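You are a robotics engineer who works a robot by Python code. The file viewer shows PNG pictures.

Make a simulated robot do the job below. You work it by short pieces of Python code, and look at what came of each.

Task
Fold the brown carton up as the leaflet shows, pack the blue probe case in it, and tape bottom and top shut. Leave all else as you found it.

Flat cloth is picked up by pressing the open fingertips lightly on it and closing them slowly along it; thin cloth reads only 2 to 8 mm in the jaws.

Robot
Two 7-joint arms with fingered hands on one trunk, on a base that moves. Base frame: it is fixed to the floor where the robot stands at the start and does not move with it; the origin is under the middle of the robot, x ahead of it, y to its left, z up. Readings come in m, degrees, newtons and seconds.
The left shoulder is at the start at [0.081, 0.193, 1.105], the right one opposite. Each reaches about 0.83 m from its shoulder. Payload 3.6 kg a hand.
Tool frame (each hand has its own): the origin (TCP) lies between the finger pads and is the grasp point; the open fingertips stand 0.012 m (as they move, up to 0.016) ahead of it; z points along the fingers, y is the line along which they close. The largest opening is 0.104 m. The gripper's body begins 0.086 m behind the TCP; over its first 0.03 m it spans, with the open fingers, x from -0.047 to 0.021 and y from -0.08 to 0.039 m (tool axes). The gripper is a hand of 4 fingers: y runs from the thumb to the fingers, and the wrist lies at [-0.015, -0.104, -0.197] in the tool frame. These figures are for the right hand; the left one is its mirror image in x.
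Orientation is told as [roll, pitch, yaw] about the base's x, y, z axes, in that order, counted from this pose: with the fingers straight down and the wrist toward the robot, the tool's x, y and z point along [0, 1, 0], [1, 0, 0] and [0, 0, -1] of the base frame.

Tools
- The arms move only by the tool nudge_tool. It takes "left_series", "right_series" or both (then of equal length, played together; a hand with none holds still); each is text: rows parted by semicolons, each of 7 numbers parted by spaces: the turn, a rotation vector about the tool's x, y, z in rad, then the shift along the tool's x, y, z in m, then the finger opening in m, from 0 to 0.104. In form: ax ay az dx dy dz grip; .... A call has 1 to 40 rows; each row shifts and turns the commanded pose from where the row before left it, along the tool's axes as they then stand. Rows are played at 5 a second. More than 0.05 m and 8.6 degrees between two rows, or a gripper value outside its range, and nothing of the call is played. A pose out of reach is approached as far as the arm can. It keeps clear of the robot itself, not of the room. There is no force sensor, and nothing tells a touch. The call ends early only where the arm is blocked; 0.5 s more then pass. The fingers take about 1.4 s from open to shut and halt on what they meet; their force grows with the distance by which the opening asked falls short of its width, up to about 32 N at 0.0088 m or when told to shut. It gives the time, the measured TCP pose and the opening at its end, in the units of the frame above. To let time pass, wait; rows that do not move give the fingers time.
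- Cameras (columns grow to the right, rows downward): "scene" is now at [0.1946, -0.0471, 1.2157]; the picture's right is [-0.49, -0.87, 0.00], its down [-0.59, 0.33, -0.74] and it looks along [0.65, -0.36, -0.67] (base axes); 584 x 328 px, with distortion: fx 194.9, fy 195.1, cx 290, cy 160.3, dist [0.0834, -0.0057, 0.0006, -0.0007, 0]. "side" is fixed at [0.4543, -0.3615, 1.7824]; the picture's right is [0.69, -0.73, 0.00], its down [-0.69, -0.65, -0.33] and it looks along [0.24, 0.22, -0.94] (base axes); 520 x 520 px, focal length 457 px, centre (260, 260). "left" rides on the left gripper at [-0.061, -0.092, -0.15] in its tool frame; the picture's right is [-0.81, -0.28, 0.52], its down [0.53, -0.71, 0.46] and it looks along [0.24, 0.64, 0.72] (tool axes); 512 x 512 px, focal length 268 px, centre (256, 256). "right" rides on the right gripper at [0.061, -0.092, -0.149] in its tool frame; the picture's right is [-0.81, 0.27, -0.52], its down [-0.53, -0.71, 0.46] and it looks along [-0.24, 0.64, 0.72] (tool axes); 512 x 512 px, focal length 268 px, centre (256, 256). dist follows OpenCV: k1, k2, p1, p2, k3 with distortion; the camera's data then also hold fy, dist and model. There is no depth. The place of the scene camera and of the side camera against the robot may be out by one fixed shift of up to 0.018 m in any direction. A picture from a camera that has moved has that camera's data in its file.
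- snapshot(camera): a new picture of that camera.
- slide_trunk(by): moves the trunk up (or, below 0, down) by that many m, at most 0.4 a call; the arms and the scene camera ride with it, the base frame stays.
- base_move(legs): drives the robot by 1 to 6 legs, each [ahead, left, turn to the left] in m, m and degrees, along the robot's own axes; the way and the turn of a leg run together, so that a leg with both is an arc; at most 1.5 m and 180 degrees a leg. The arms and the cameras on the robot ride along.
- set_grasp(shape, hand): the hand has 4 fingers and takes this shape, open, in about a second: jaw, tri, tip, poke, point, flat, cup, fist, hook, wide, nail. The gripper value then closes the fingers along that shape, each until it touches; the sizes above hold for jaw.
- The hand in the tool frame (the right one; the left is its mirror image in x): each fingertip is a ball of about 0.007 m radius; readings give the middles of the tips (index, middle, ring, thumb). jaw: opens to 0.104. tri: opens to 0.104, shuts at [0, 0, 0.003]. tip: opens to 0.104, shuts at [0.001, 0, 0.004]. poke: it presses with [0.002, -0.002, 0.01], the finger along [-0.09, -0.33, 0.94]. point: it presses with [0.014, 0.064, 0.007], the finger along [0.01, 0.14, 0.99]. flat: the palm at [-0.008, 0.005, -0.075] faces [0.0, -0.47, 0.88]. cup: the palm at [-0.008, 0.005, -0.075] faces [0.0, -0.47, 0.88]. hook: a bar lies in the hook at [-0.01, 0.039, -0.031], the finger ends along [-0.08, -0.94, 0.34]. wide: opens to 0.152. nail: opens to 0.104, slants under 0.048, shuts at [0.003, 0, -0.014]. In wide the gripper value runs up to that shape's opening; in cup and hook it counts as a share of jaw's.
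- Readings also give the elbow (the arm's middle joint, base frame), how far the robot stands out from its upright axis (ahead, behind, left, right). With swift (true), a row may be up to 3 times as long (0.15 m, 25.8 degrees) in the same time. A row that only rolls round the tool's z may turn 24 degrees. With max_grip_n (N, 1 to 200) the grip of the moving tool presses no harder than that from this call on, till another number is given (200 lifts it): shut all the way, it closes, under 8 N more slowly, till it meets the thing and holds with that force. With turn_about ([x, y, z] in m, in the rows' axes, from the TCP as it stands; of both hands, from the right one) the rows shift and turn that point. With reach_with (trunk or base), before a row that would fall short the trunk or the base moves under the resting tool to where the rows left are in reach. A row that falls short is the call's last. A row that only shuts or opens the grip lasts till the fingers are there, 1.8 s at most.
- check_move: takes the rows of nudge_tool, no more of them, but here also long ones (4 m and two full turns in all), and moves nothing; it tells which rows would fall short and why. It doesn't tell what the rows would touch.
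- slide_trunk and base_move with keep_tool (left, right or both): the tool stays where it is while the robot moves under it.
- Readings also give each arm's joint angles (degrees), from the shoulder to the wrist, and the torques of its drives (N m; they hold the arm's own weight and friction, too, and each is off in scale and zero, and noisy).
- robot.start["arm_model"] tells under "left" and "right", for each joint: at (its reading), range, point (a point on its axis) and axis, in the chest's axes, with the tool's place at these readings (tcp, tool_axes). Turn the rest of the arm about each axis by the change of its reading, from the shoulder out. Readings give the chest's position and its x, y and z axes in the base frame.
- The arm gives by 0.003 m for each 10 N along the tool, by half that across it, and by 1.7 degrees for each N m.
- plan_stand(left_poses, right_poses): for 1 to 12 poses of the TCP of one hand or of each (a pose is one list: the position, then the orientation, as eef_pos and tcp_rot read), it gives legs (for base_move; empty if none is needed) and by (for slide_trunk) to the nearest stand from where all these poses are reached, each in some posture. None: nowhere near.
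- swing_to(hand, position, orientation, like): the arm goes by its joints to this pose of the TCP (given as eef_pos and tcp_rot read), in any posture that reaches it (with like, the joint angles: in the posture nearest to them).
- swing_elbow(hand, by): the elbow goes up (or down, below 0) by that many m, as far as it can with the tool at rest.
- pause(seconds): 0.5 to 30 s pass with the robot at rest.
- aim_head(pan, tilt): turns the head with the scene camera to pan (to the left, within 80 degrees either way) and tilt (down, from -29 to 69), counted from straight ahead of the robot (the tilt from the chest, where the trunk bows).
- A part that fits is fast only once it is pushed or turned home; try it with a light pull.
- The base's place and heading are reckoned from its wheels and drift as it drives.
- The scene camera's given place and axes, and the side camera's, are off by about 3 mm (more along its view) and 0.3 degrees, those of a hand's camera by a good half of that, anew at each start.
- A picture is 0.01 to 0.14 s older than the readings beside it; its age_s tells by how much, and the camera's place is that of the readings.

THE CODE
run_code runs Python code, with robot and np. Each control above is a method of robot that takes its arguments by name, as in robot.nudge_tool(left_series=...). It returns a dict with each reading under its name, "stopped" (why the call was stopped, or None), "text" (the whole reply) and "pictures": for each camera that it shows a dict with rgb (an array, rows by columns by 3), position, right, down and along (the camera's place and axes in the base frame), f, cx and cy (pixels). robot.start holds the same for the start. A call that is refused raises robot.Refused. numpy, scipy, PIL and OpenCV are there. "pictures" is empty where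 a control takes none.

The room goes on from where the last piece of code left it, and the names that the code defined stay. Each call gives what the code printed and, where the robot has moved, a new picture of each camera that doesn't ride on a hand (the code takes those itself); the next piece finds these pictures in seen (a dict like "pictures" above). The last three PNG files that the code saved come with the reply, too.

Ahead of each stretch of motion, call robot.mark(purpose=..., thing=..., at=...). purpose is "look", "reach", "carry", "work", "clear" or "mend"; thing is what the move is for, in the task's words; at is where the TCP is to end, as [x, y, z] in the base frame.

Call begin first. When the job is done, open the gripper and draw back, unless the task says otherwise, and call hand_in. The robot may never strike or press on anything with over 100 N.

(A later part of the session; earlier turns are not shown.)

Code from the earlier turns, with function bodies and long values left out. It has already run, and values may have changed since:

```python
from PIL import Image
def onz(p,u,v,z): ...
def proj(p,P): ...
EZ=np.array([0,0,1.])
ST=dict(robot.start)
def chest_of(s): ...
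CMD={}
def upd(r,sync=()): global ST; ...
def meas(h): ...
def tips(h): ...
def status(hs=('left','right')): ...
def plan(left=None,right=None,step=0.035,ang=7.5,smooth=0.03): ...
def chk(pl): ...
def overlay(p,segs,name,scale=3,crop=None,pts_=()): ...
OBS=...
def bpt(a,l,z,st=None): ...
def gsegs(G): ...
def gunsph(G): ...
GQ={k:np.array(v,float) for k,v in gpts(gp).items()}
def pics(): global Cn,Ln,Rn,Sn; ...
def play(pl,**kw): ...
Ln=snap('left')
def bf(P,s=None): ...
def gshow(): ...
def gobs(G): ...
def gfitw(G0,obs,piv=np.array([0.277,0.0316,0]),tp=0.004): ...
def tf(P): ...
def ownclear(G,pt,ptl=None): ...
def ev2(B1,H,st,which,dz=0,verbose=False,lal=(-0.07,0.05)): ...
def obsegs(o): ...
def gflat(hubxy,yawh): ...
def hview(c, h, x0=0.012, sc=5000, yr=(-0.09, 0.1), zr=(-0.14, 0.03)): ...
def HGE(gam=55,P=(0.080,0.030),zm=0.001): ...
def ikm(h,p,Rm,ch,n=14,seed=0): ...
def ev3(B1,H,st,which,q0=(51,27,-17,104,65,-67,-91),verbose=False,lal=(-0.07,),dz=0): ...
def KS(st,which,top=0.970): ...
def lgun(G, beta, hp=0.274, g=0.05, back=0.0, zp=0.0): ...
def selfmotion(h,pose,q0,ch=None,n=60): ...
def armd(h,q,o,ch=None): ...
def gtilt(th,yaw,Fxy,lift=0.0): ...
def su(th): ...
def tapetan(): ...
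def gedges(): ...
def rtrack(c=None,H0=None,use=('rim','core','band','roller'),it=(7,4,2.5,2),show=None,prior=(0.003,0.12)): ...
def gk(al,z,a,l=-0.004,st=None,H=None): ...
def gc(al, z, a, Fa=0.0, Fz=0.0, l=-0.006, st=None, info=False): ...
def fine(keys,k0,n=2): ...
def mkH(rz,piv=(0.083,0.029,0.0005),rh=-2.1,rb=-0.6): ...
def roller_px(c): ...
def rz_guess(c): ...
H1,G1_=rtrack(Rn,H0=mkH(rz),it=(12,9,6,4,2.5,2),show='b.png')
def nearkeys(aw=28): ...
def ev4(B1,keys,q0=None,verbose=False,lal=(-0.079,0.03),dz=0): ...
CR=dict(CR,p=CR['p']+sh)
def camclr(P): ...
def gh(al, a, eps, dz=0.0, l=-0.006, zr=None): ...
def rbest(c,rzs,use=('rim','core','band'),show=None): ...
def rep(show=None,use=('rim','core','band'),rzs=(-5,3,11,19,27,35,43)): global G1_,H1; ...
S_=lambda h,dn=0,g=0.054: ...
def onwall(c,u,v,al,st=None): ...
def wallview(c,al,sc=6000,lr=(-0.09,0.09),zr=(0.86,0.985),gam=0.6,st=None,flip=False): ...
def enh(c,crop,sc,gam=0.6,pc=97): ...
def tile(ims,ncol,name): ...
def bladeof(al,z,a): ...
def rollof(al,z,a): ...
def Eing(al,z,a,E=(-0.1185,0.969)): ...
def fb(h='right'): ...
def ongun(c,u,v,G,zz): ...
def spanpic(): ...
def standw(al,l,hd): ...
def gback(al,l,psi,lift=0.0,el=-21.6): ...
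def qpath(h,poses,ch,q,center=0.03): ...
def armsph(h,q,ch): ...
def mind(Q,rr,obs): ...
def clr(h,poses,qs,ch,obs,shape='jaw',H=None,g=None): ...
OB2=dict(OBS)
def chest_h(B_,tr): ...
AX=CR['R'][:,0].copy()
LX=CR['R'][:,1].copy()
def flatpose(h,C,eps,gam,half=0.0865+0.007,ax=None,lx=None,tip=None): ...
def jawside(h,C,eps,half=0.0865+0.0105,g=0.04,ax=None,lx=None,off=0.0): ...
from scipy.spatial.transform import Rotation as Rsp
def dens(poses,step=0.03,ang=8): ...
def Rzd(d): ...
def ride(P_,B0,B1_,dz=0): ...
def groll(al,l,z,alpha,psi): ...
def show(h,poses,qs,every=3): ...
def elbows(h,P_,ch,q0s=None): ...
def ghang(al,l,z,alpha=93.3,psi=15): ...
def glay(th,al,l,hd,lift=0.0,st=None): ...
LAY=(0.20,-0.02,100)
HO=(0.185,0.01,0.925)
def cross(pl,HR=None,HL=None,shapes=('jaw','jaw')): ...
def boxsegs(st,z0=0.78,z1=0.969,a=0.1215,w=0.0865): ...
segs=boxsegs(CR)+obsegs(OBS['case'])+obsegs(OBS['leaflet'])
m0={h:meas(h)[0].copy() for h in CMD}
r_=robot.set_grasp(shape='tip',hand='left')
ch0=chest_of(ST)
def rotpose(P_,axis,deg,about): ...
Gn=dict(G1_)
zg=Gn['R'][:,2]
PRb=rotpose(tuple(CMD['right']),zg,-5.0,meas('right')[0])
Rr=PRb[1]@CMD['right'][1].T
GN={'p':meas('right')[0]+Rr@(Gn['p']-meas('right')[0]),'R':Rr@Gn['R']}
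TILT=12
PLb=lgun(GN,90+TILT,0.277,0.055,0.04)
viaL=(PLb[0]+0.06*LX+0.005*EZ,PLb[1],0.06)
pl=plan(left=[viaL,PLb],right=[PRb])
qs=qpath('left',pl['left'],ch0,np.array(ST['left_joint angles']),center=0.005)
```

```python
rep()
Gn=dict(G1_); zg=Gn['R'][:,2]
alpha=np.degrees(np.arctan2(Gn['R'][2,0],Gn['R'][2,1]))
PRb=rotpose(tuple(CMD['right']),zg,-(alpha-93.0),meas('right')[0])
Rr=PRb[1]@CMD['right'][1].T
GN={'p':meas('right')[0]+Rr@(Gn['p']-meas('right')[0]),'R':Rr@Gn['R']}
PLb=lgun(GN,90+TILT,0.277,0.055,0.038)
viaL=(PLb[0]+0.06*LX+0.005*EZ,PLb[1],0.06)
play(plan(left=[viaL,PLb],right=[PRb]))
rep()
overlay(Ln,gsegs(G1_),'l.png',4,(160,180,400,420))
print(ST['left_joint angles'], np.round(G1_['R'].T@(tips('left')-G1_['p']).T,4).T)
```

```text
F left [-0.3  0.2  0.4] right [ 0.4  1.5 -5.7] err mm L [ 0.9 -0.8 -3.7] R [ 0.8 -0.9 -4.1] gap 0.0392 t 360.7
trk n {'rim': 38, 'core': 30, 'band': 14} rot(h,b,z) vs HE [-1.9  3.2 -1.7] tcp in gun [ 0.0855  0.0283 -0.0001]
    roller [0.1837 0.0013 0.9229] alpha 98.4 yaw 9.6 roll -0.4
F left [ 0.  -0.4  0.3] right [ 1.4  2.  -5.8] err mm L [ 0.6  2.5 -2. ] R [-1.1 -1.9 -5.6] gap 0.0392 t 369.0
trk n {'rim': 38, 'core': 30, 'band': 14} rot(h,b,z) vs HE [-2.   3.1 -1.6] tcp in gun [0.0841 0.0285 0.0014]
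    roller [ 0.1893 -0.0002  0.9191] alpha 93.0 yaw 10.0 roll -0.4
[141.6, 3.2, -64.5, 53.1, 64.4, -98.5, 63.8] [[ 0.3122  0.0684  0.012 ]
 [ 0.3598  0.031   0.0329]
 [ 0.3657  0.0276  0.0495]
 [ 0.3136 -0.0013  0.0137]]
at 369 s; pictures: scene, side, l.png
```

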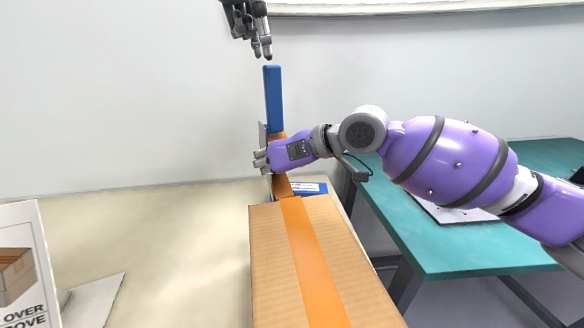

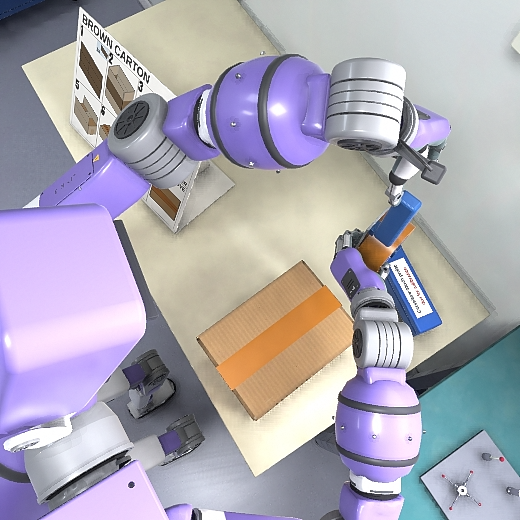

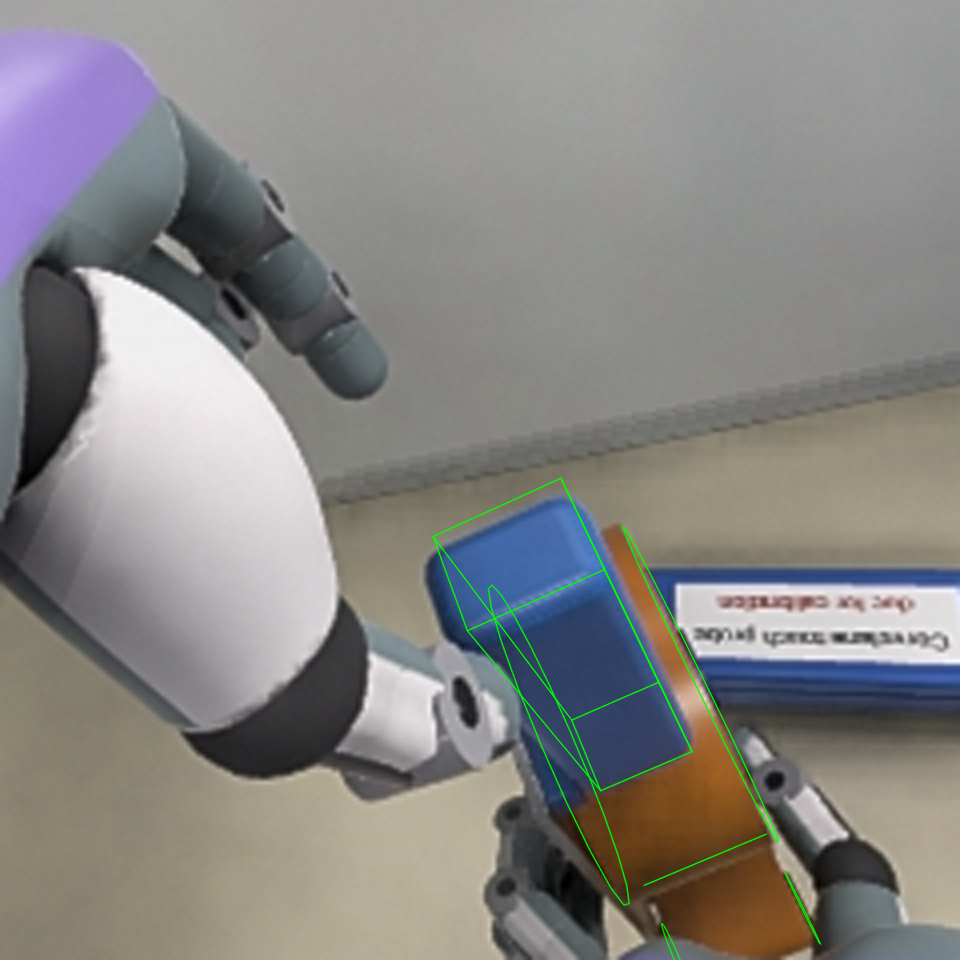

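```python
tp=tips('left'); cen=G1_['R'].T@((tp[0]+tp[3])/2-G1_['p'])
d_=G1_['R']@(np.array([0.2735,0.030,0.0])-cen)
cl=tuple(CMD['left'])
robot.mark(purpose='reach',thing='tape gun handle',at=[float(x) for x in cl[0]+d_])
play(plan(left=[(cl[0]+d_,cl[1],0.045)]))
play({'left':[(CMD['left'][0],CMD['left'][1],0.0)]},max_grip_n=24)
rep()
overlay(Ln,gsegs(G1_),'l.png',4,(160,180,400,420))
print(ST['left_finger_gap'], np.round(G1_['R'].T@(tips('left')-G1_['p']).T,4).T)
```

```text
F left [ 0.4 -0.8  0.5] right [ 0.8  1.5 -5.9] err mm L [ 0.7  1.2 -3.2] R [-1.1 -2.  -5.8] gap 0.0392 t 372.4
trk n {'rim': 37, 'core': 32, 'band': 14} rot(h,b,z) vs HE [-2.1  3.  -1.5] tcp in gun [0.0844 0.0285 0.0013]
    roller [ 0.1891 -0.0002  0.9188] alpha 93.1 yaw 9.8 roll -0.4
0.018 [[ 0.2736  0.0428 -0.0022]
 [ 0.326   0.0269  0.0187]
 [ 0.3299  0.0235  0.0362]
 [ 0.2734  0.012  -0.0007]]
at 372 s; pictures: scene, side, l.png
```

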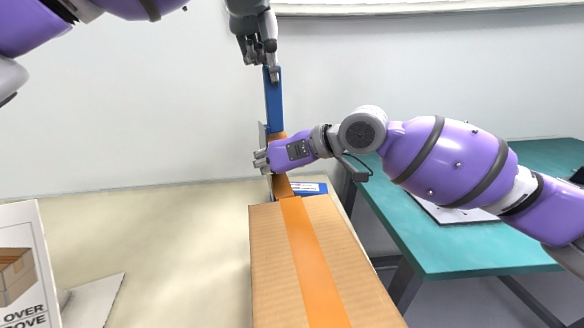

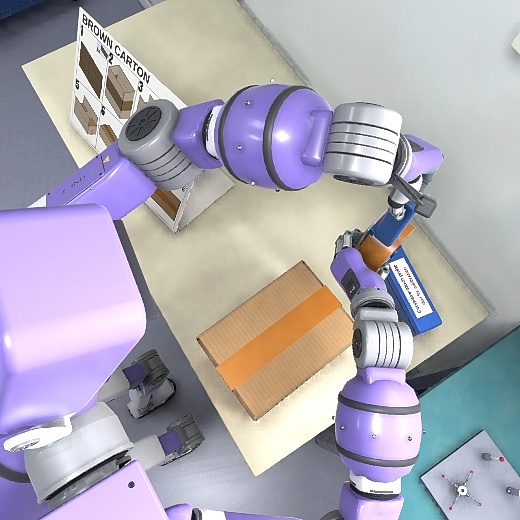

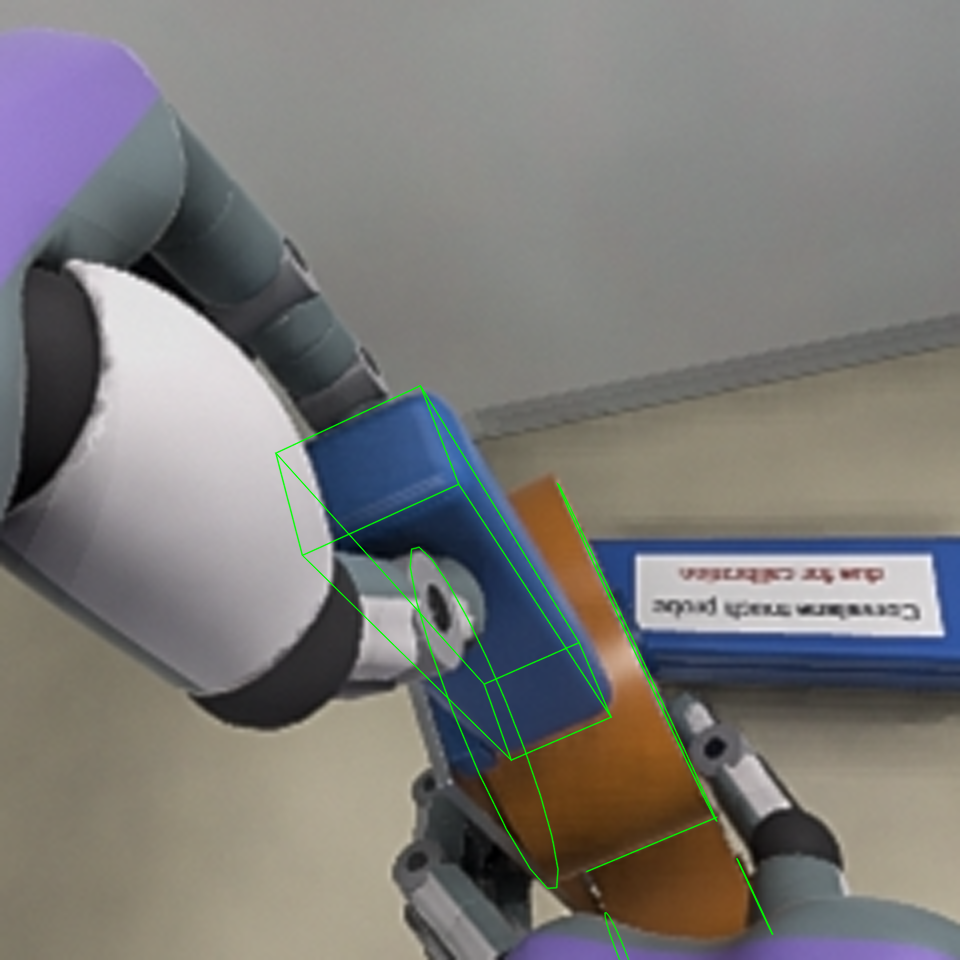

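```python
ch0=chest_of(ST)
TIPP=np.array([0.014,0.064,0.0])   # middle of the index tip in 'point'
def tailpose(C,eps=30,pad=6,half=0.0865+0.007,lx=None,ax=None):
    ax=AX if ax is None else ax; lx=LX if lx is None else lx
    e_=np.cos(np.radians(eps))*ax-np.sin(np.radians(eps))*EZ; w_=lx; a=np.radians(pad)
    y_=np.cos(a)*e_-np.sin(a)*w_; z_=np.sin(a)*e_+np.cos(a)*w_
    Rm=np.column_stack([np.cross(y_,z_),y_,z_])
    return (C-w_*half-Rm@TIPP,Rm,0.104)
cr=tuple(CMD['right']); cl=tuple(CMD['left'])
R1a=(cr[0]-0.004*EZ,cr[1],0.09)
R1b=(cr[0]-0.10*cr[1][:,2]+0.005*EZ,cr[1],0.09)
RW=tailpose(bpt(0.0,-0.05,0.99,CR))
Rmid=(bpt(0.02,-0.12,1.08,CR),dens([R1b,RW],1,1)[0][1]@Rsp.from_rotvec(0.5*Rsp.from_matrix(R1b[1].T@RW[1]).as_rotvec()).as_matrix(),0.09)
print(np.degrees(np.linalg.norm(Rsp.from_matrix(R1b[1].T@RW[1]).as_rotvec())))
pp=dens([R1a,R1b,Rmid,RW]); qs=qpath('right',pp,ch0,np.array(ST['right_joint angles']),center=0.01); show('R',pp,qs); print(clr('right',pp,qs,ch0,OB2))
# left: in-hand pinch point
PINCH=np.array([0.2735,0.0316,0.0])
def lpinch(G_,tilt,th,g=0.0):
    P_=lgun(G_,th+tilt,0.277,g)
    return (G_['p']+G_['R']@PINCH-P_[1]@np.array([0,0,0.0035]),P_[1],g)
tp=tips('left'); print('tips in tool',np.round(np.array(ST['left_fingertips']),4))
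seq=[lpinch(glay(th,*LAY),t_,th) for th,t_ in [(90,16),(80,16),(70,15),(60,14),(50,13),(40,12),(30,11),(20,10),(10,9),(0,8)]]
pp=dens([cl]+seq); qs=qpath('left',pp,ch0,np.array(ST['left_joint angles']),center=0.005); show('L',pp,qs); print(clr('left',pp,qs,ch0,OB2,g=0.04))
print([mind(*gunsph(glay(th,*LAY)),OB2) for th in (90,60,0)])
```

```text
176.2267073078713
R 0 [0.223 0.009 1.003] e 0.000 m 40 [ 97  43 -59 104  81 -47 -75] el [-0.11 -0.31  1.06] wr [ 0.09 -0.12  1.13]
R 3 [ 0.162 -0.001  1.053] e 0.000 m 26 [ 97  50 -53 118  80 -53 -65] el [-0.14 -0.33  1.07] wr [ 0.03 -0.13  1.18]
R 6 [ 0.121 -0.023  1.071] e 0.000 m 15 [ 96  59 -50 129  82 -53 -74] el [-0.17 -0.36  1.08] wr [-0.02 -0.15  1.19]
R 9 [ 0.091 -0.052  1.074] e 0.000 m 7 [ 90  71 -47 137  84 -46 -97] el [-0.23 -0.39  1.1 ] wr [-0.06 -0.17  1.18]
R 12 [ 0.06  -0.081  1.076] e 0.000 m 1 [  82   87  -44  142   91  -34 -127] el [-0.31 -0.41  1.13] wr [-0.1  -0.21  1.17]
R 15 [ 0.03  -0.11   1.079] e 0.000 m 0 [ 149  101 -112  144  103  -34 -166] el [-0.37 -0.4   1.12] wr [-0.13 -0.24  1.15]
R 18 [ 0.006 -0.123  1.068] e 0.169 m 0 [ 170  117 -134  144  100  -47 -172] el [-0.41 -0.38  1.03] wr [-0.16 -0.27  1.12]
R 21 [-0.014 -0.127  1.051] e 0.397 m 0 [ 170  135 -137  144   96  -58 -172] el [-0.46 -0.32  0.97] wr [-0.19 -0.28  1.07]
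R 24 [-0.035 -0.131  1.033] e 0.573 m 0 [ 170  147 -135  144   95  -67 -172] el [-0.49 -0.27  0.94] wr [-0.22 -0.29  1.04]
R 27 [-0.055 -0.135  1.016] e 0.670 m 0 [ 170  147 -134  144   95  -68 -172] el [-0.49 -0.27  0.94] wr [-0.22 -0.29  1.04]
R 28 [-0.062 -0.137  1.01 ] e 0.704 m 0 [ 170  147 -134  144   95  -68 -172] el [-0.49 -0.27  0.94] wr [-0.22 -0.29  1.05]
{('hand', 'box'): (0.024, 21)}
tips in tool [[-0.0013  0.012   0.003 ]
 [ 0.0081 -0.0035 -0.0527]
 [ 0.0243 -0.0069 -0.0602]
 [ 0.0001 -0.0188  0.0026]]
L 0 [0.234 0.008 1.196] e 0.000 m 22 [143   6 -77  60  74 -92  71] el [-0.01  0.27  1.27] wr [0.13 0.05 1.39]
L 3 [ 0.236 -0.027  1.12 ] e 0.000 m 28 [135   6 -80  69  67 -86  82] el [0.01 0.27 1.22] wr [0.13 0.02 1.31]
L 6 [ 0.233 -0.026  1.069] e 0.000 m 31 [129   9 -81  78  60 -84  88] el [0.02 0.29 1.19] wr [0.12 0.02 1.25]
L 9 [0.22  0.047 1.061] e 0.000 m 29 [128  23 -80  92  62 -85  88] el [0.01 0.36 1.18] wr [0.11 0.09 1.25]
L 12 [0.208 0.115 1.031] e 0.000 m 30 [124  35 -81 103  60 -84  87] el [-0.01  0.42  1.16] wr [0.1  0.16 1.22]
L 15 [0.198 0.174 0.987] e 0.000 m 33 [118  45 -80 111  56 -81  85] el [-0.04  0.47  1.14] wr [0.09 0.21 1.18]
L 18 [0.19  0.218 0.927] e 0.000 m 29 [108  52 -80 114  49 -77  82] el [-0.06  0.5   1.1 ] wr [0.08 0.25 1.12]
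L 21 [0.185 0.247 0.859] e 0.000 m 30 [ 97  55 -78 113  41 -71  81] el [-0.09  0.51  1.07] wr [0.07 0.27 1.05]
L 23 [0.184 0.255 0.811] e 0.000 m 33 [ 89  54 -76 110  35 -67  81] el [-0.1   0.51  1.04] wr [0.07 0.28 1.  ]
{('hand', 'table'): (0.019, 23), ('hand', 'leaflet'): (0.041, 23), ('arm', 'leaflet'): (0.038, 23)}
[{'table': 0.001, 'teal': 0.171, 'leaflet': 0.401, 'case': 0.01, 'box': 0.07, 'wall': 0.142}, {'table': 0.005, 'teal': 0.182, 'leaflet': 0.263, 'case': 0.018, 'box': 0.068, 'wall': 0.159}, {'table': -0.004, 'teal': 0.221, 'leaflet': 0.164, 'case': 0.048, 'box': 0.061, 'wall': 0.182}]
at 372 s; pictures: none, as the robot has not moved
```

```python
def frame_zy(z_,y_):
    z_=CR['R']@np.array(z_,float); y_=CR['R']@np.array(y_,float); z_/=np.linalg.norm(z_); y_=y_-z_*(y_@z_); y_/=np.linalg.norm(y_)
    return np.column_stack([np.cross(y_,z_),y_,z_])
RW=tailpose(bpt(0.0,-0.045,0.97,CR))
Rmid=(bpt(0.06,-0.13,1.05,CR),frame_zy((0.3,0.25,-0.9),(0.85,0.45,0.3)),0.09)
pp=dens([R1b,Rmid,RW]); qs=qpath('right',pp,ch0,np.array(ST['right_joint angles']),center=0.01); show('R',pp,qs,4); c_=clr('right',pp,qs,ch0,OB2); print(c_)
if min(q[2] for q in qs)>3 and max(q[1] for q in qs)<1e-3 and min([v[0] for v in c_.values()]+[1])>0.01:
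    robot.mark(purpose='clear',thing='tape gun (right hand lets go)',at=[float(x) for x in R1b[0]])
    play({'right':[(cr[0]-0.002*EZ,cr[1],0.09)]})
    play(plan(right=[R1b],step=0.03))
    pics(); print(fb('left'),ST['left_finger_gap'])
    overlay(Ln,gsegs(G1_),'l.png',4,(160,180,400,420))
```

```text
R 0 [ 0.142 -0.004  1.069] e 0.000 m 21 [102  54 -55 122  82 -52 -61] el [-0.15 -0.35  1.09] wr [ 0.01 -0.13  1.2 ]
R 4 [ 0.112 -0.05   1.062] e 0.000 m 15 [ 93  64 -47 129  79 -49 -29] el [-0.2  -0.38  1.09] wr [-0.02 -0.17  1.19]
R 8 [ 0.082 -0.096  1.055] e 0.000 m 11 [ 86  76 -42 133  79 -45   1] el [-0.26 -0.4   1.11] wr [-0.06 -0.21  1.19]
R 12 [ 0.051 -0.13   1.045] e 0.000 m 10 [ 80  89 -40 134  88 -38  24] el [-0.32 -0.41  1.14] wr [-0.08 -0.25  1.18]
R 16 [ 0.013 -0.131  1.027] e 0.000 m 10 [ 83  99 -54 133 113 -28  25] el [-0.36 -0.4   1.17] wr [-0.1  -0.28  1.15]
R 20 [-0.024 -0.131  1.008] e 0.000 m 10 [117 105 -97 134 131 -29  27] el [-0.4  -0.4   1.14] wr [-0.13 -0.31  1.1 ]
R 24 [-0.062 -0.132  0.99 ] e 0.000 m 9 [ 137  117 -124  135  138  -35   37] el [-0.46 -0.37  1.09] wr [-0.18 -0.32  1.04]
R 24 [-0.062 -0.132  0.99 ] e 0.000 m 9 [ 137  117 -124  135  138  -35   37] el [-0.46 -0.37  1.09] wr [-0.18 -0.32  1.04]
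{('hand', 'box'): (0.04, 23)}
[ 0.4 -0.5 -4.8] 0.0154
at 374 s; pictures: scene, side, l.png
```

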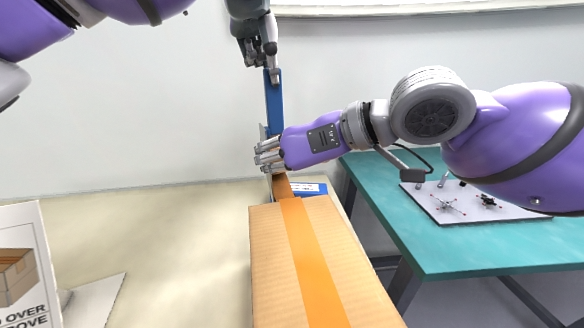

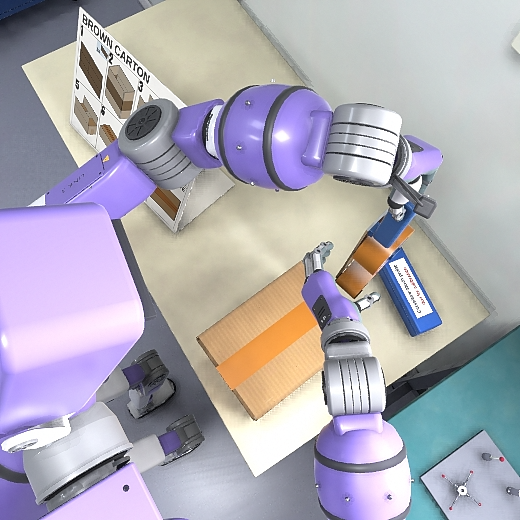

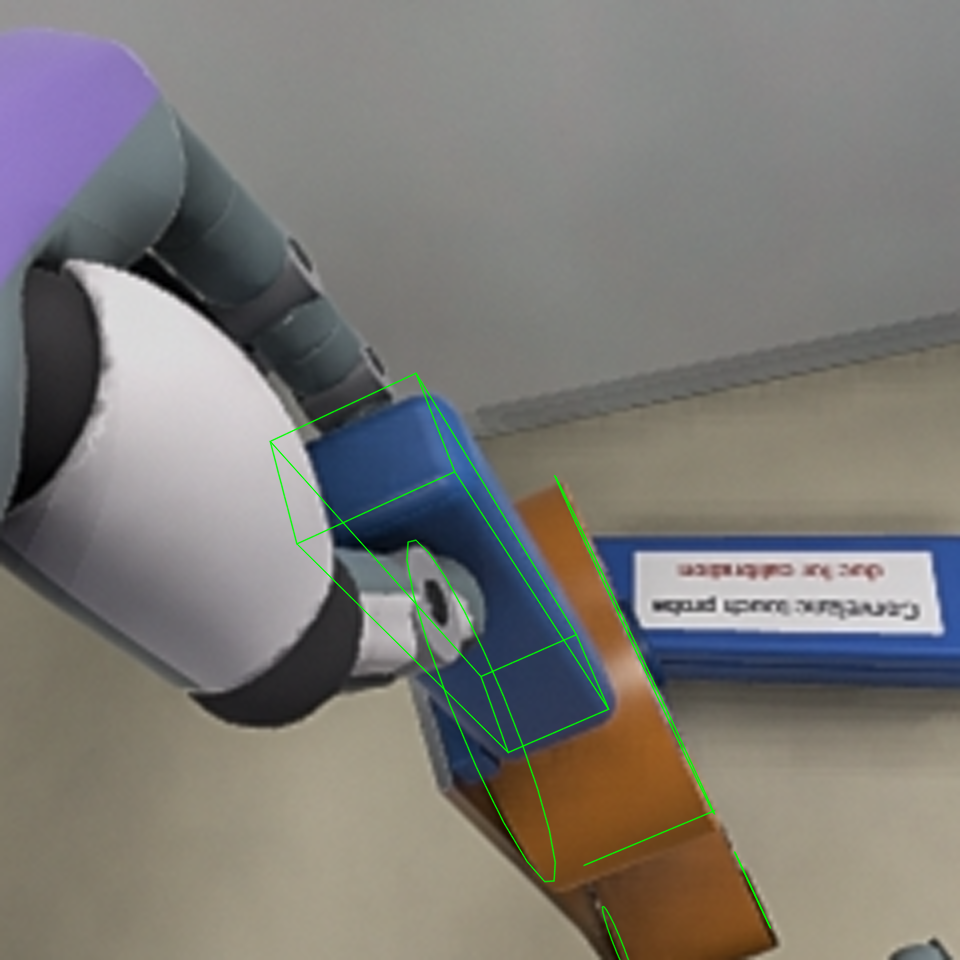

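```python
cl=tuple(CMD['left'])
TDp=cl[0]+0.006*AX-0.052*LX-0.124*EZ
robot.mark(purpose='carry',thing='tape gun (laid aside on the table)',at=[float(x) for x in seq[-1][0]])
pl=plan(left=[(TDp+0.03*EZ,cl[1],0.0),(TDp,cl[1],0.0)],right=[Rmid,RW],step=0.02)
n=len(pl['left']); print(n)
# ease the left hand in and out
tt=np.linspace(0,1,n+1)[1:]; ss=tt*tt*(3-2*tt)
pl['left']=[(cl[0]+(TDp-cl[0])*np.array([min(1,s_*1.25),min(1,s_*1.25),s_]),cl[1],0.0) for s_ in ss]
play(pl); pics(); status(); print(fb('left'))
TDG=glay(90,0.1885,-0.015,100)
overlay(Ln,gsegs(TDG)+obsegs(OBS['case']),'l.png',3,(140,160,460,480))
```

```text
26
left pos [ 0.8052 -0.375   1.0697] rpy [-12.6   2.7   0.1] err mm [ 2.  -0.6 -2.3] deg [-0.2 -0.3  0.1] gap 0.0154
   q [125.0, 0.9, -72.1, 65.3, 55.5, -89.3, 78.4] tau [19.76, 0.85, 6.29, 2.22, -0.57, 0.48, 0.13]
right pos [ 0.4908 -0.4139  0.9846] rpy [ 86.8  29.6 -16. ] err mm [-0.1 -2.5 -5.1] deg [ 0.2 -0.3  0.3] gap 0.0984
   q [106.3, 110.7, -104.5, 133.6, 165.0, -28.4, 10.4] tau [1.63, 3.23, 7.12, 1.19, 0.48, -0.16, -0.01]
t 380.7 base [0.2121, -0.1248, -14.3] chest [0.267, -0.1391, 1.1505] [0.838, -0.2111, -0.5031]
[ 0.6 -0.6 -4.2]
at 381 s; pictures: scene, side, l.png
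```

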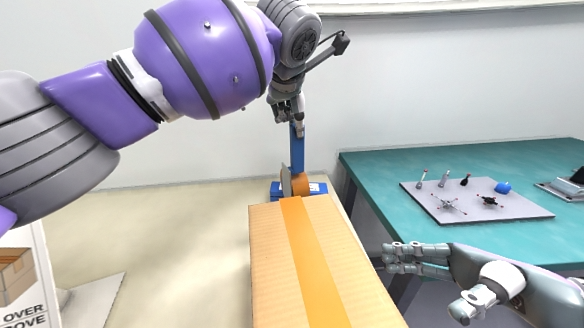

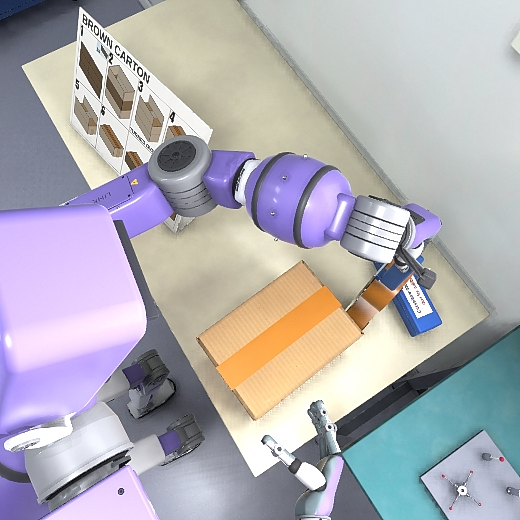

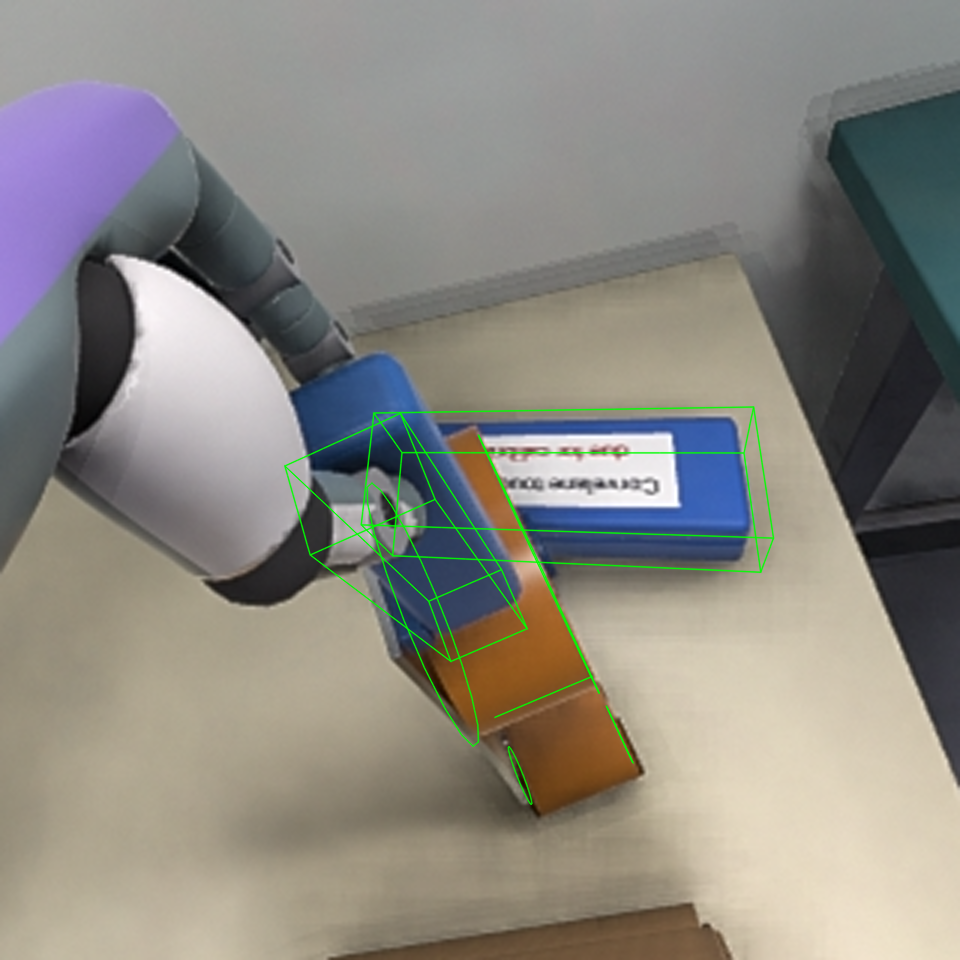

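```python
LAY=(0.187,-0.018,100)
cl=tuple(CMD['left'])
tp=tips('left'); pc=(tp[0]+tp[3])/2
off_tool=cl[1].T@(pc-meas('left')[0])       # pinch centre in the tool
G90=glay(90,*LAY); pin=G90['R'].T@(pc-G90['p']); print('pinch in gun',np.round(pin,4),np.round(off_tool,4))
err=meas('left')[0]-cl[0]
rows=[]
ths=[90,88,85,81,76,70,64,58,52,46,40,34,28,22,16,11,7,4,2,0.5]
for th in ths:
    G_=glay(th,*LAY); k=(90-th)/90
    pn=np.array([pin[0]-0.0035*(1-k)-0.001*k, pin[1]*(1-k)+0.0316*k, pin[2]*(1-k)])
    Rt=lgun(G_,th+12-4*k)[1]
    Rm=Rsp.from_rotvec((1-min(1,k*2))*Rsp.from_matrix(cl[1]@lgun(G90,102)[1].T).as_rotvec()).as_matrix()@Rt
    rows.append((G_['p']+G_['R']@pn-Rm@off_tool-err,Rm,0.0))
print(np.round(bf(rows[0][0],CR)-bf(cl[0],CR),4),np.round(bf(rows[-1][0],CR),4))
play({'left':rows[:9]}); pics(); print(fb('left'),ST['left_finger_gap'])
overlay(Ln,gsegs(glay(ths[8],*LAY)),'l.png',2)
```

```text
pinch in gun [0.2746 0.0465 0.0004] [-0.0014 -0.0028  0.0035]
[ 0.      0.     -0.0035] [0.1711 0.2593 0.8154]
[ 1.1 -1.2  1.4] 0.0155
at 383 s; pictures: scene, side, l.png
```

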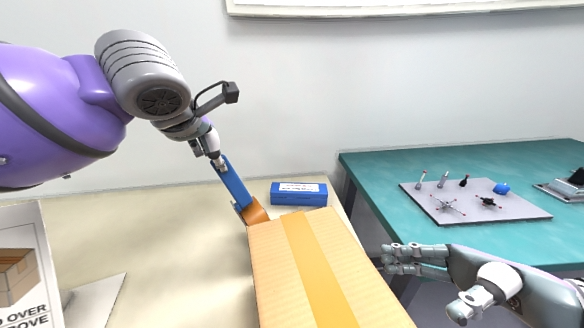

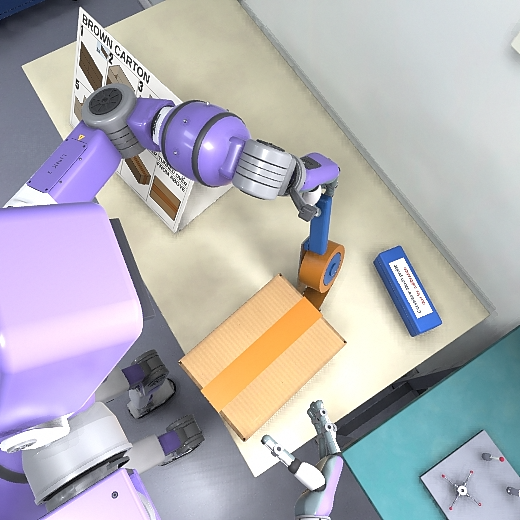

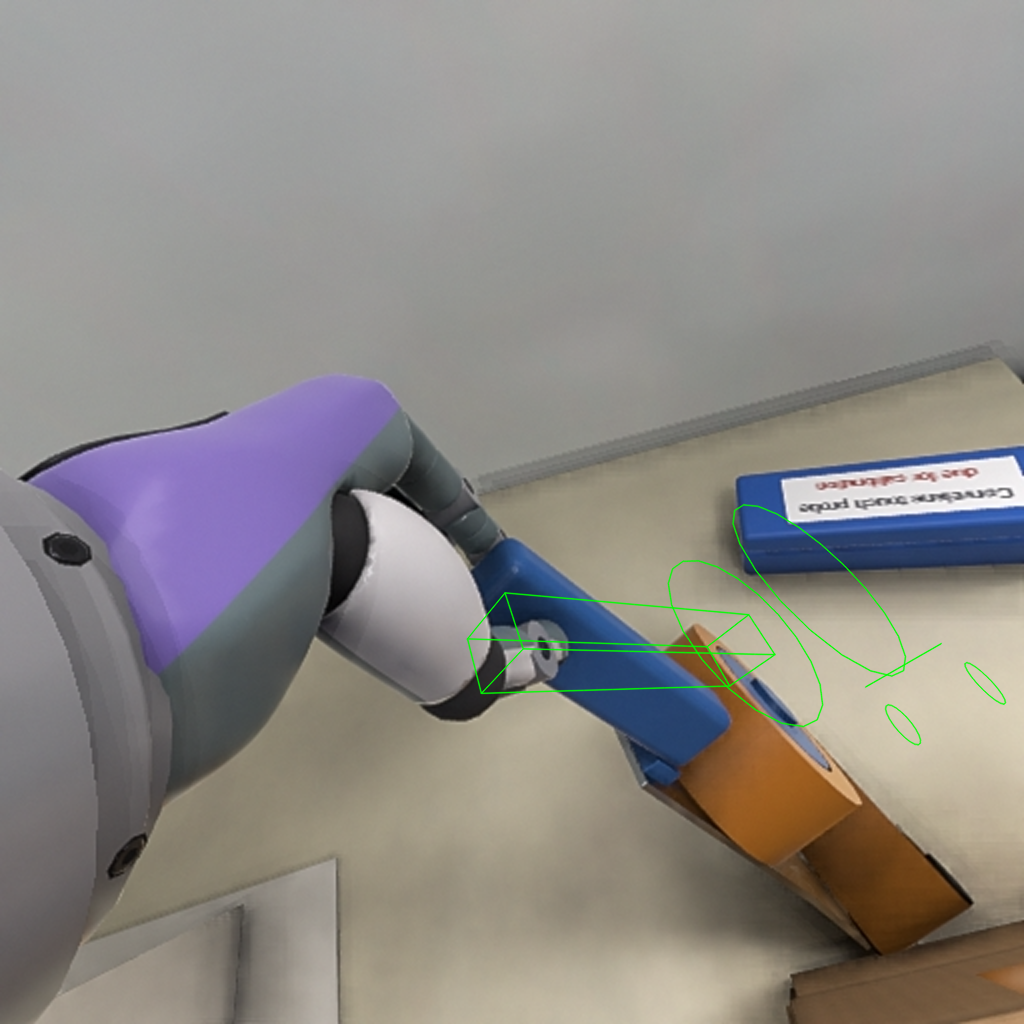

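```python
pics()
Image.fromarray(enh(Ln,(220,250,500,500),4,0.8)).save('l.png')
Image.fromarray(enh(Sn,(160,150,400,470),4,0.9)).save('s.png')
Image.fromarray(enh(Cn,(180,120,330,260),7,0.8)).save('c.png')
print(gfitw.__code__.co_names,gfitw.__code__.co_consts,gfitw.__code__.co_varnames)
print(ST['left_fingertips'])
```

```text
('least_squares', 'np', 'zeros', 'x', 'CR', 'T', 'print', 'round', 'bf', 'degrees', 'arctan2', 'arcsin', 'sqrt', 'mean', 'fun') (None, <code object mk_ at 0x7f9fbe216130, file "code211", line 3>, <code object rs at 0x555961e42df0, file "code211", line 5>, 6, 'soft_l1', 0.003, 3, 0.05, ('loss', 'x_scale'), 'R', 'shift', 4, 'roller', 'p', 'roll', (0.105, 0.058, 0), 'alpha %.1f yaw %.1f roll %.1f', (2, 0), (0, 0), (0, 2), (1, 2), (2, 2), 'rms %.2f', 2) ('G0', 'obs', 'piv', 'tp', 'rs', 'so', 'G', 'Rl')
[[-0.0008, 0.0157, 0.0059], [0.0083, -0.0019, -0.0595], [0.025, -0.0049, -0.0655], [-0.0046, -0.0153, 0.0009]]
at 383 s; pictures: l.png, s.png, c.png
```

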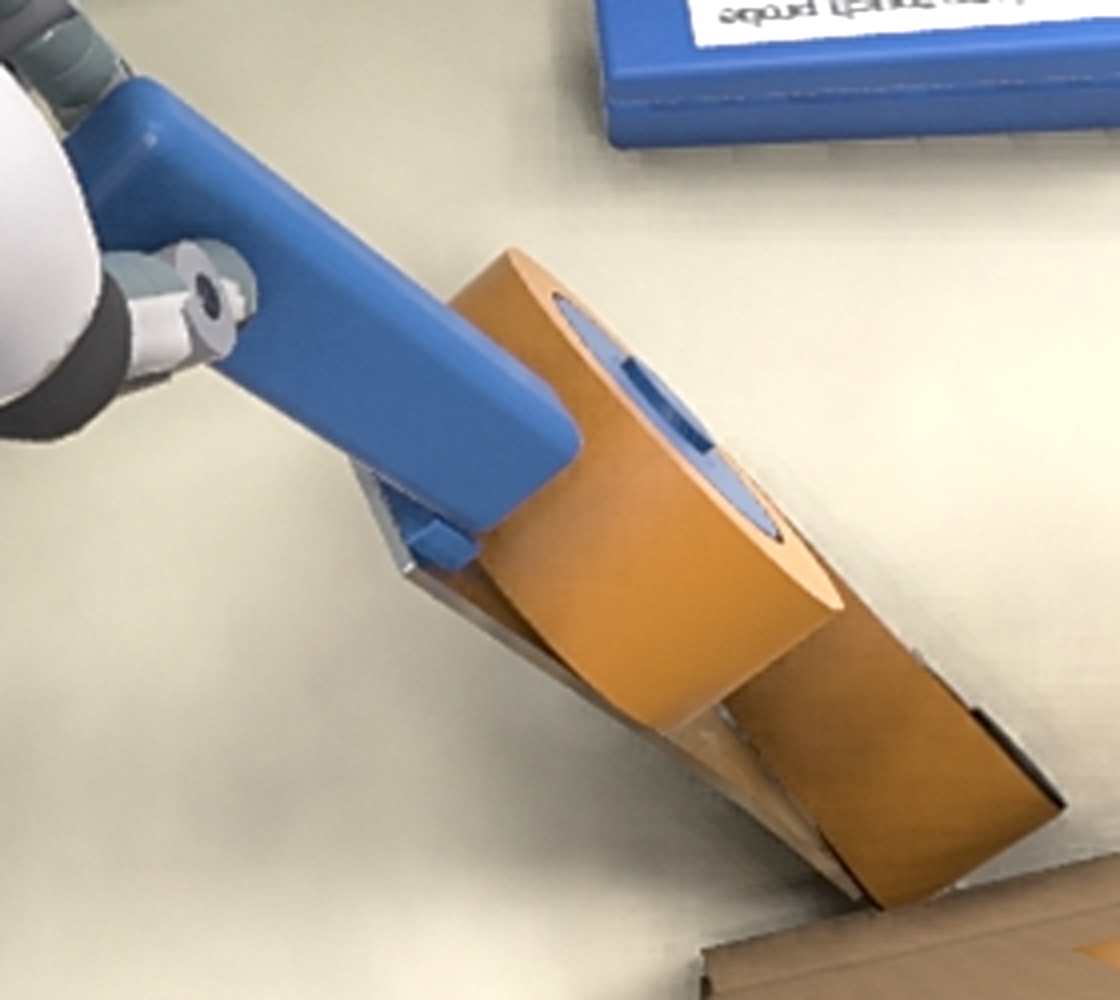

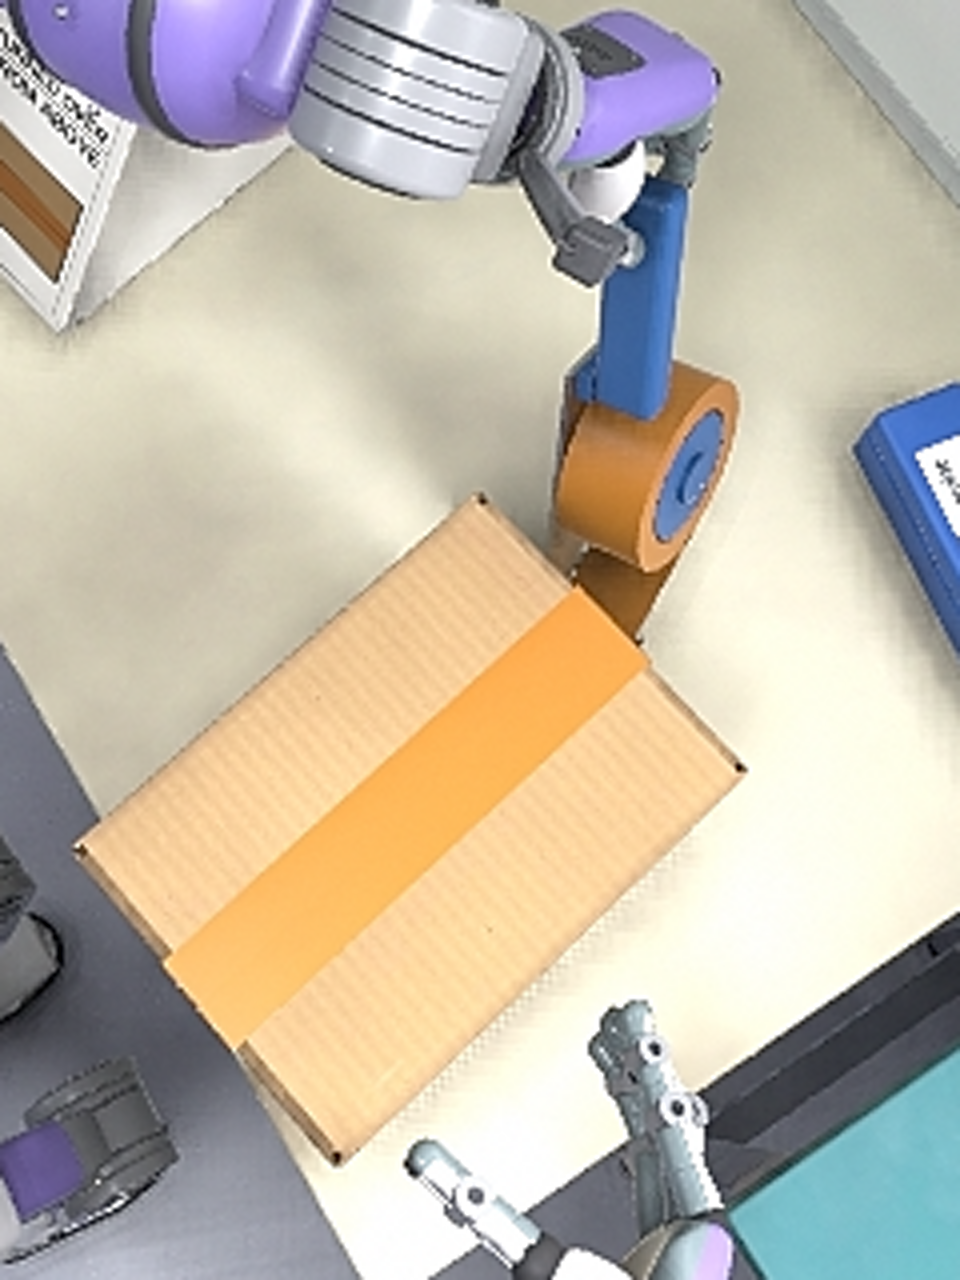

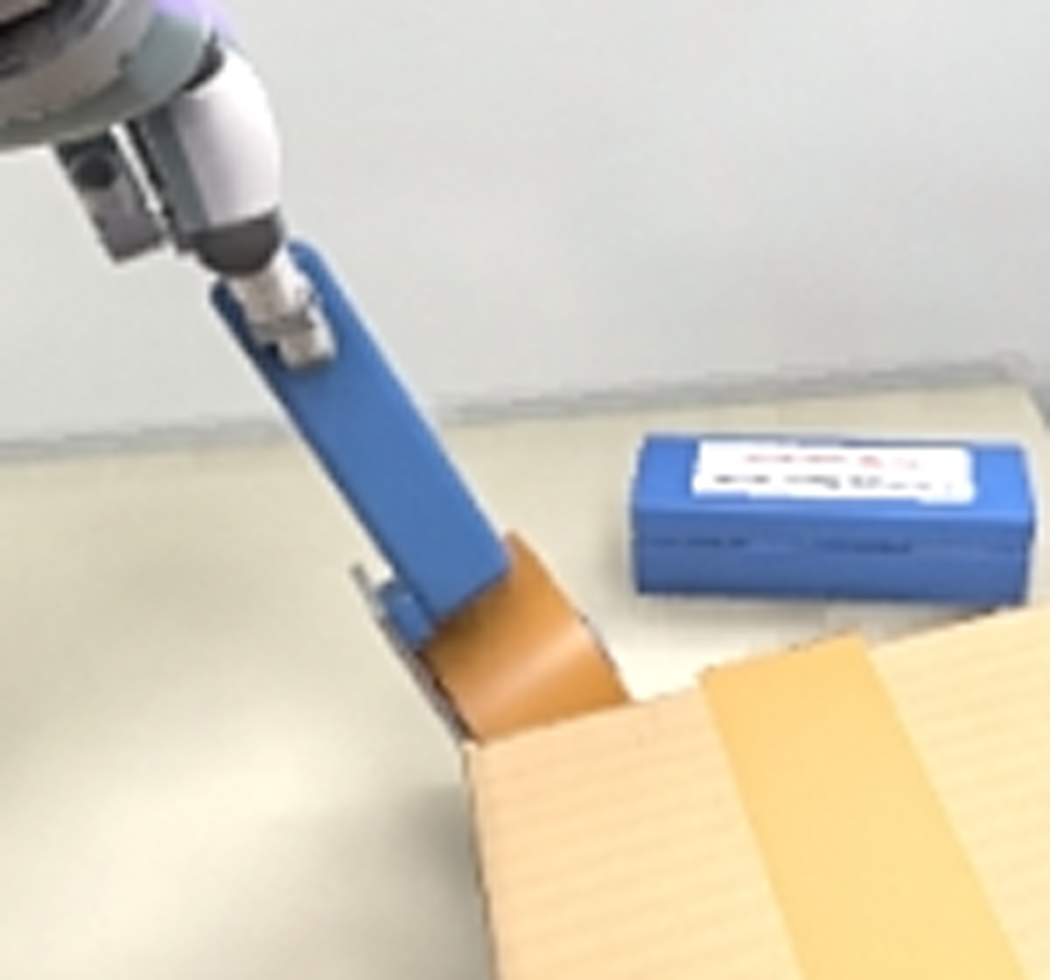

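```python
from scipy.optimize import least_squares
def pj(c,P):
    r_=np.asarray(proj(c,np.atleast_2d(P)),float); return r_.reshape(-1,2) if r_.size==2*len(np.atleast_2d(P)) else r_[:,:2]
def ob(c,sc,off,d): return [(c,k,(x+0.5)/sc-0.5+off[0],(y+0.5)/sc-0.5+off[1]) for k,(x,y) in d.items()]
def rfit(G0,pts,obs,w=None,extra=None):
    def mk(x): return {'p':G0['p']+x[:3],'R':Rsp.from_rotvec(x[3:]).as_matrix()@G0['R']}
    def rs(x):
        G=mk(x); r_=[]
        for c,k,u,v in obs: r_+=list(pj(c,G['p']+G['R']@pts[k])[0]-[u,v])
        if extra is not None: r_+=list(extra(G))
        return np.array(r_)
    so=least_squares(rs,np.zeros(6),loss='soft_l1',x_scale=[0.003]*3+[0.03]*3)
    print('res',np.round(so.fun,1).tolist()); return mk(so.x)
obs=ob(Ln,4,(220,250),{'rc_t':(677,428),'hub':(670,403),'ro_t':(1020,758),'hs_tn':(584,445),'hs_bn':(487,534),'he_tn':(155,132)})+\
    ob(Sn,4,(160,150),{'hub':(694,478),'he_tn':(672,198),'hs_tn':(655,420),'hs_bn':(597,402)})+\
    ob(Cn,7,(180,120),{'he_tn':(305,236),'he_bn':(208,290),'hs_tn':(512,575),'hs_bn':(435,624)})
GN=rfit(glay(55,0.13,0.05,80),GQ,obs)
print('roller',np.round(bf(GN['p'],CR),4),np.round(CR['R'].T@GN['R'],3).tolist())
print('tips in gun',np.round((tips('left')-GN['p'])@GN['R'],4)[[0,3]])
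cs4=[bf(onz(Sn,160+x/4,150+y/4,0.965),CR) for x,y in [(480,492),(748,768),(338,1166),(74,850)]]
print(np.round(cs4,3), np.round(np.mean(cs4,0),4), np.degrees(np.arctan2(*((cs4[0]+cs4[1]-cs4[2]-cs4[3])[[1,0]]))))
overlay(Ln,gsegs(GN),'l.png',2)
```

```text
res [-3.4, -3.8, 1.0, 0.3, -0.4, 0.0, -0.1, 3.3, 0.2, 1.0, -3.2, -1.3, 2.5, 0.5, 0.7, 1.8, -0.4, 0.8, 2.1, 0.5, -0.8, 1.3, 1.4, 0.2, -0.1, -0.1, 0.9, -0.0]
roller [0.1042 0.0192 0.797 ] [[0.277, 0.889, -0.365], [0.392, 0.243, 0.888], [0.877, -0.389, -0.281]]
tips in gun [[ 0.2723  0.0452 -0.0016]
 [ 0.2661  0.0143  0.0003]]
[[ 0.078  0.094  0.965]
 [ 0.093 -0.079  0.965]
 [-0.149 -0.099  0.965]
 [-0.163  0.073  0.965]] [-0.0351 -0.0028  0.965 ] 4.799925940179977
at 383 s; pictures: l.png
```

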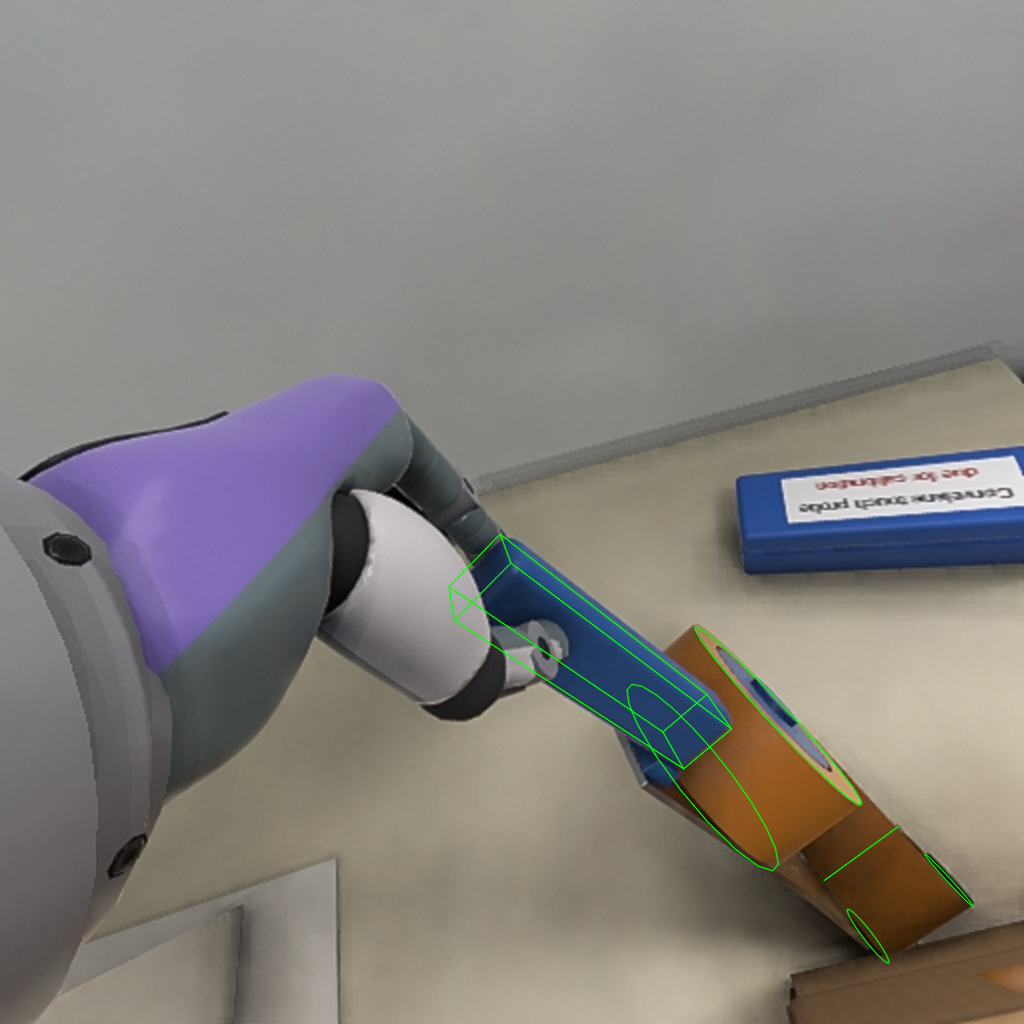

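```python
def layrow(th,tilt,lay=None,dz=0.0):
    lay=LAY if lay is None else lay
    G_=glay(th,*lay); Rm=lgun(G_,th+tilt)[1]
    return (G_['p']+G_['R']@np.array([0.270,0.0316,0.0])-Rm@np.array([-0.001,0,0.0035])+EZ*(0.002+dz),Rm,0.0)
cl=tuple(CMD['left']); ch0=chest_of(ST)
print(np.round(bf(cl[0],CR),3),np.round(bf(layrow(52,10)[0],CR),3))
KEYS=[(54,40),(46,46),(38,42),(28,33),(18,23),(9,15),(3,10),(0.3,8)]
pp=dens([cl]+[layrow(*k) for k in KEYS]); qs=qpath('left',pp,ch0,np.array(ST['left_joint angles']),center=0.005); show('L',pp,qs); print(clr('left',pp,qs,ch0,OB2,g=0.03))
robot.mark(purpose='mend',thing='tape gun (back in line, away from the carton)',at=[float(x) for x in layrow(54,40)[0]])
play(plan(left=[layrow(54,40)],ang=5)); pics(); print(fb('left'),ST['left_finger_gap'],ST['left_fingertips'][0],ST['left_fingertips'][3],np.round(bf(np.array(ST['left_elbow']),CR),3))
overlay(Ln,gsegs(glay(54,*LAY)),'l.png',2)
```

```text
[0.202 0.132 1.025] [0.193 0.128 1.023]
L 0 [0.202 0.132 1.025] e 0.000 m 25 [119  35 -76 105  58 -89  84] el [-0.01  0.43  1.15] wr [0.09 0.16 1.22]
L 3 [0.196 0.124 1.027] e 0.000 m 29 [109  46 -69 114  55 -71  94] el [-0.04  0.48  1.11] wr [0.07 0.22 1.19]
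L 6 [0.189 0.154 1.004] e 0.000 m 24 [ 93  57 -60 119  51 -54  96] el [-0.1   0.52  1.07] wr [0.06 0.29 1.13]
L 9 [0.181 0.197 0.959] e 0.000 m 24 [ 88  61 -59 120  50 -56  88] el [-0.12  0.54  1.07] wr [0.06 0.31 1.11]
L 12 [0.175 0.234 0.896] e 0.000 m 25 [ 86  60 -63 118  44 -63  82] el [-0.12  0.54  1.06] wr [0.06 0.31 1.07]
L 15 [0.171 0.253 0.827] e 0.000 m 29 [ 83  55 -68 114  34 -70  79] el [-0.11  0.52  1.03] wr [0.06 0.28 1.02]
L 16 [0.171 0.255 0.814] e 0.000 m 31 [ 82  54 -69 113  32 -71  79] el [-0.11  0.51  1.03] wr [0.06 0.28 1.01]
{('hand', 'table'): (0.023, 16), ('hand', 'leaflet'): (0.031, 13), ('arm', 'leaflet'): (0.036, 13)}
[ 0.7  0.2 -1.1] 0.0154 [0.0009, 0.0153, 0.0049] [-0.0005, -0.016, 0.0027] [-0.057  0.483  1.08 ]
at 385 s; pictures: scene, side, l.png
```

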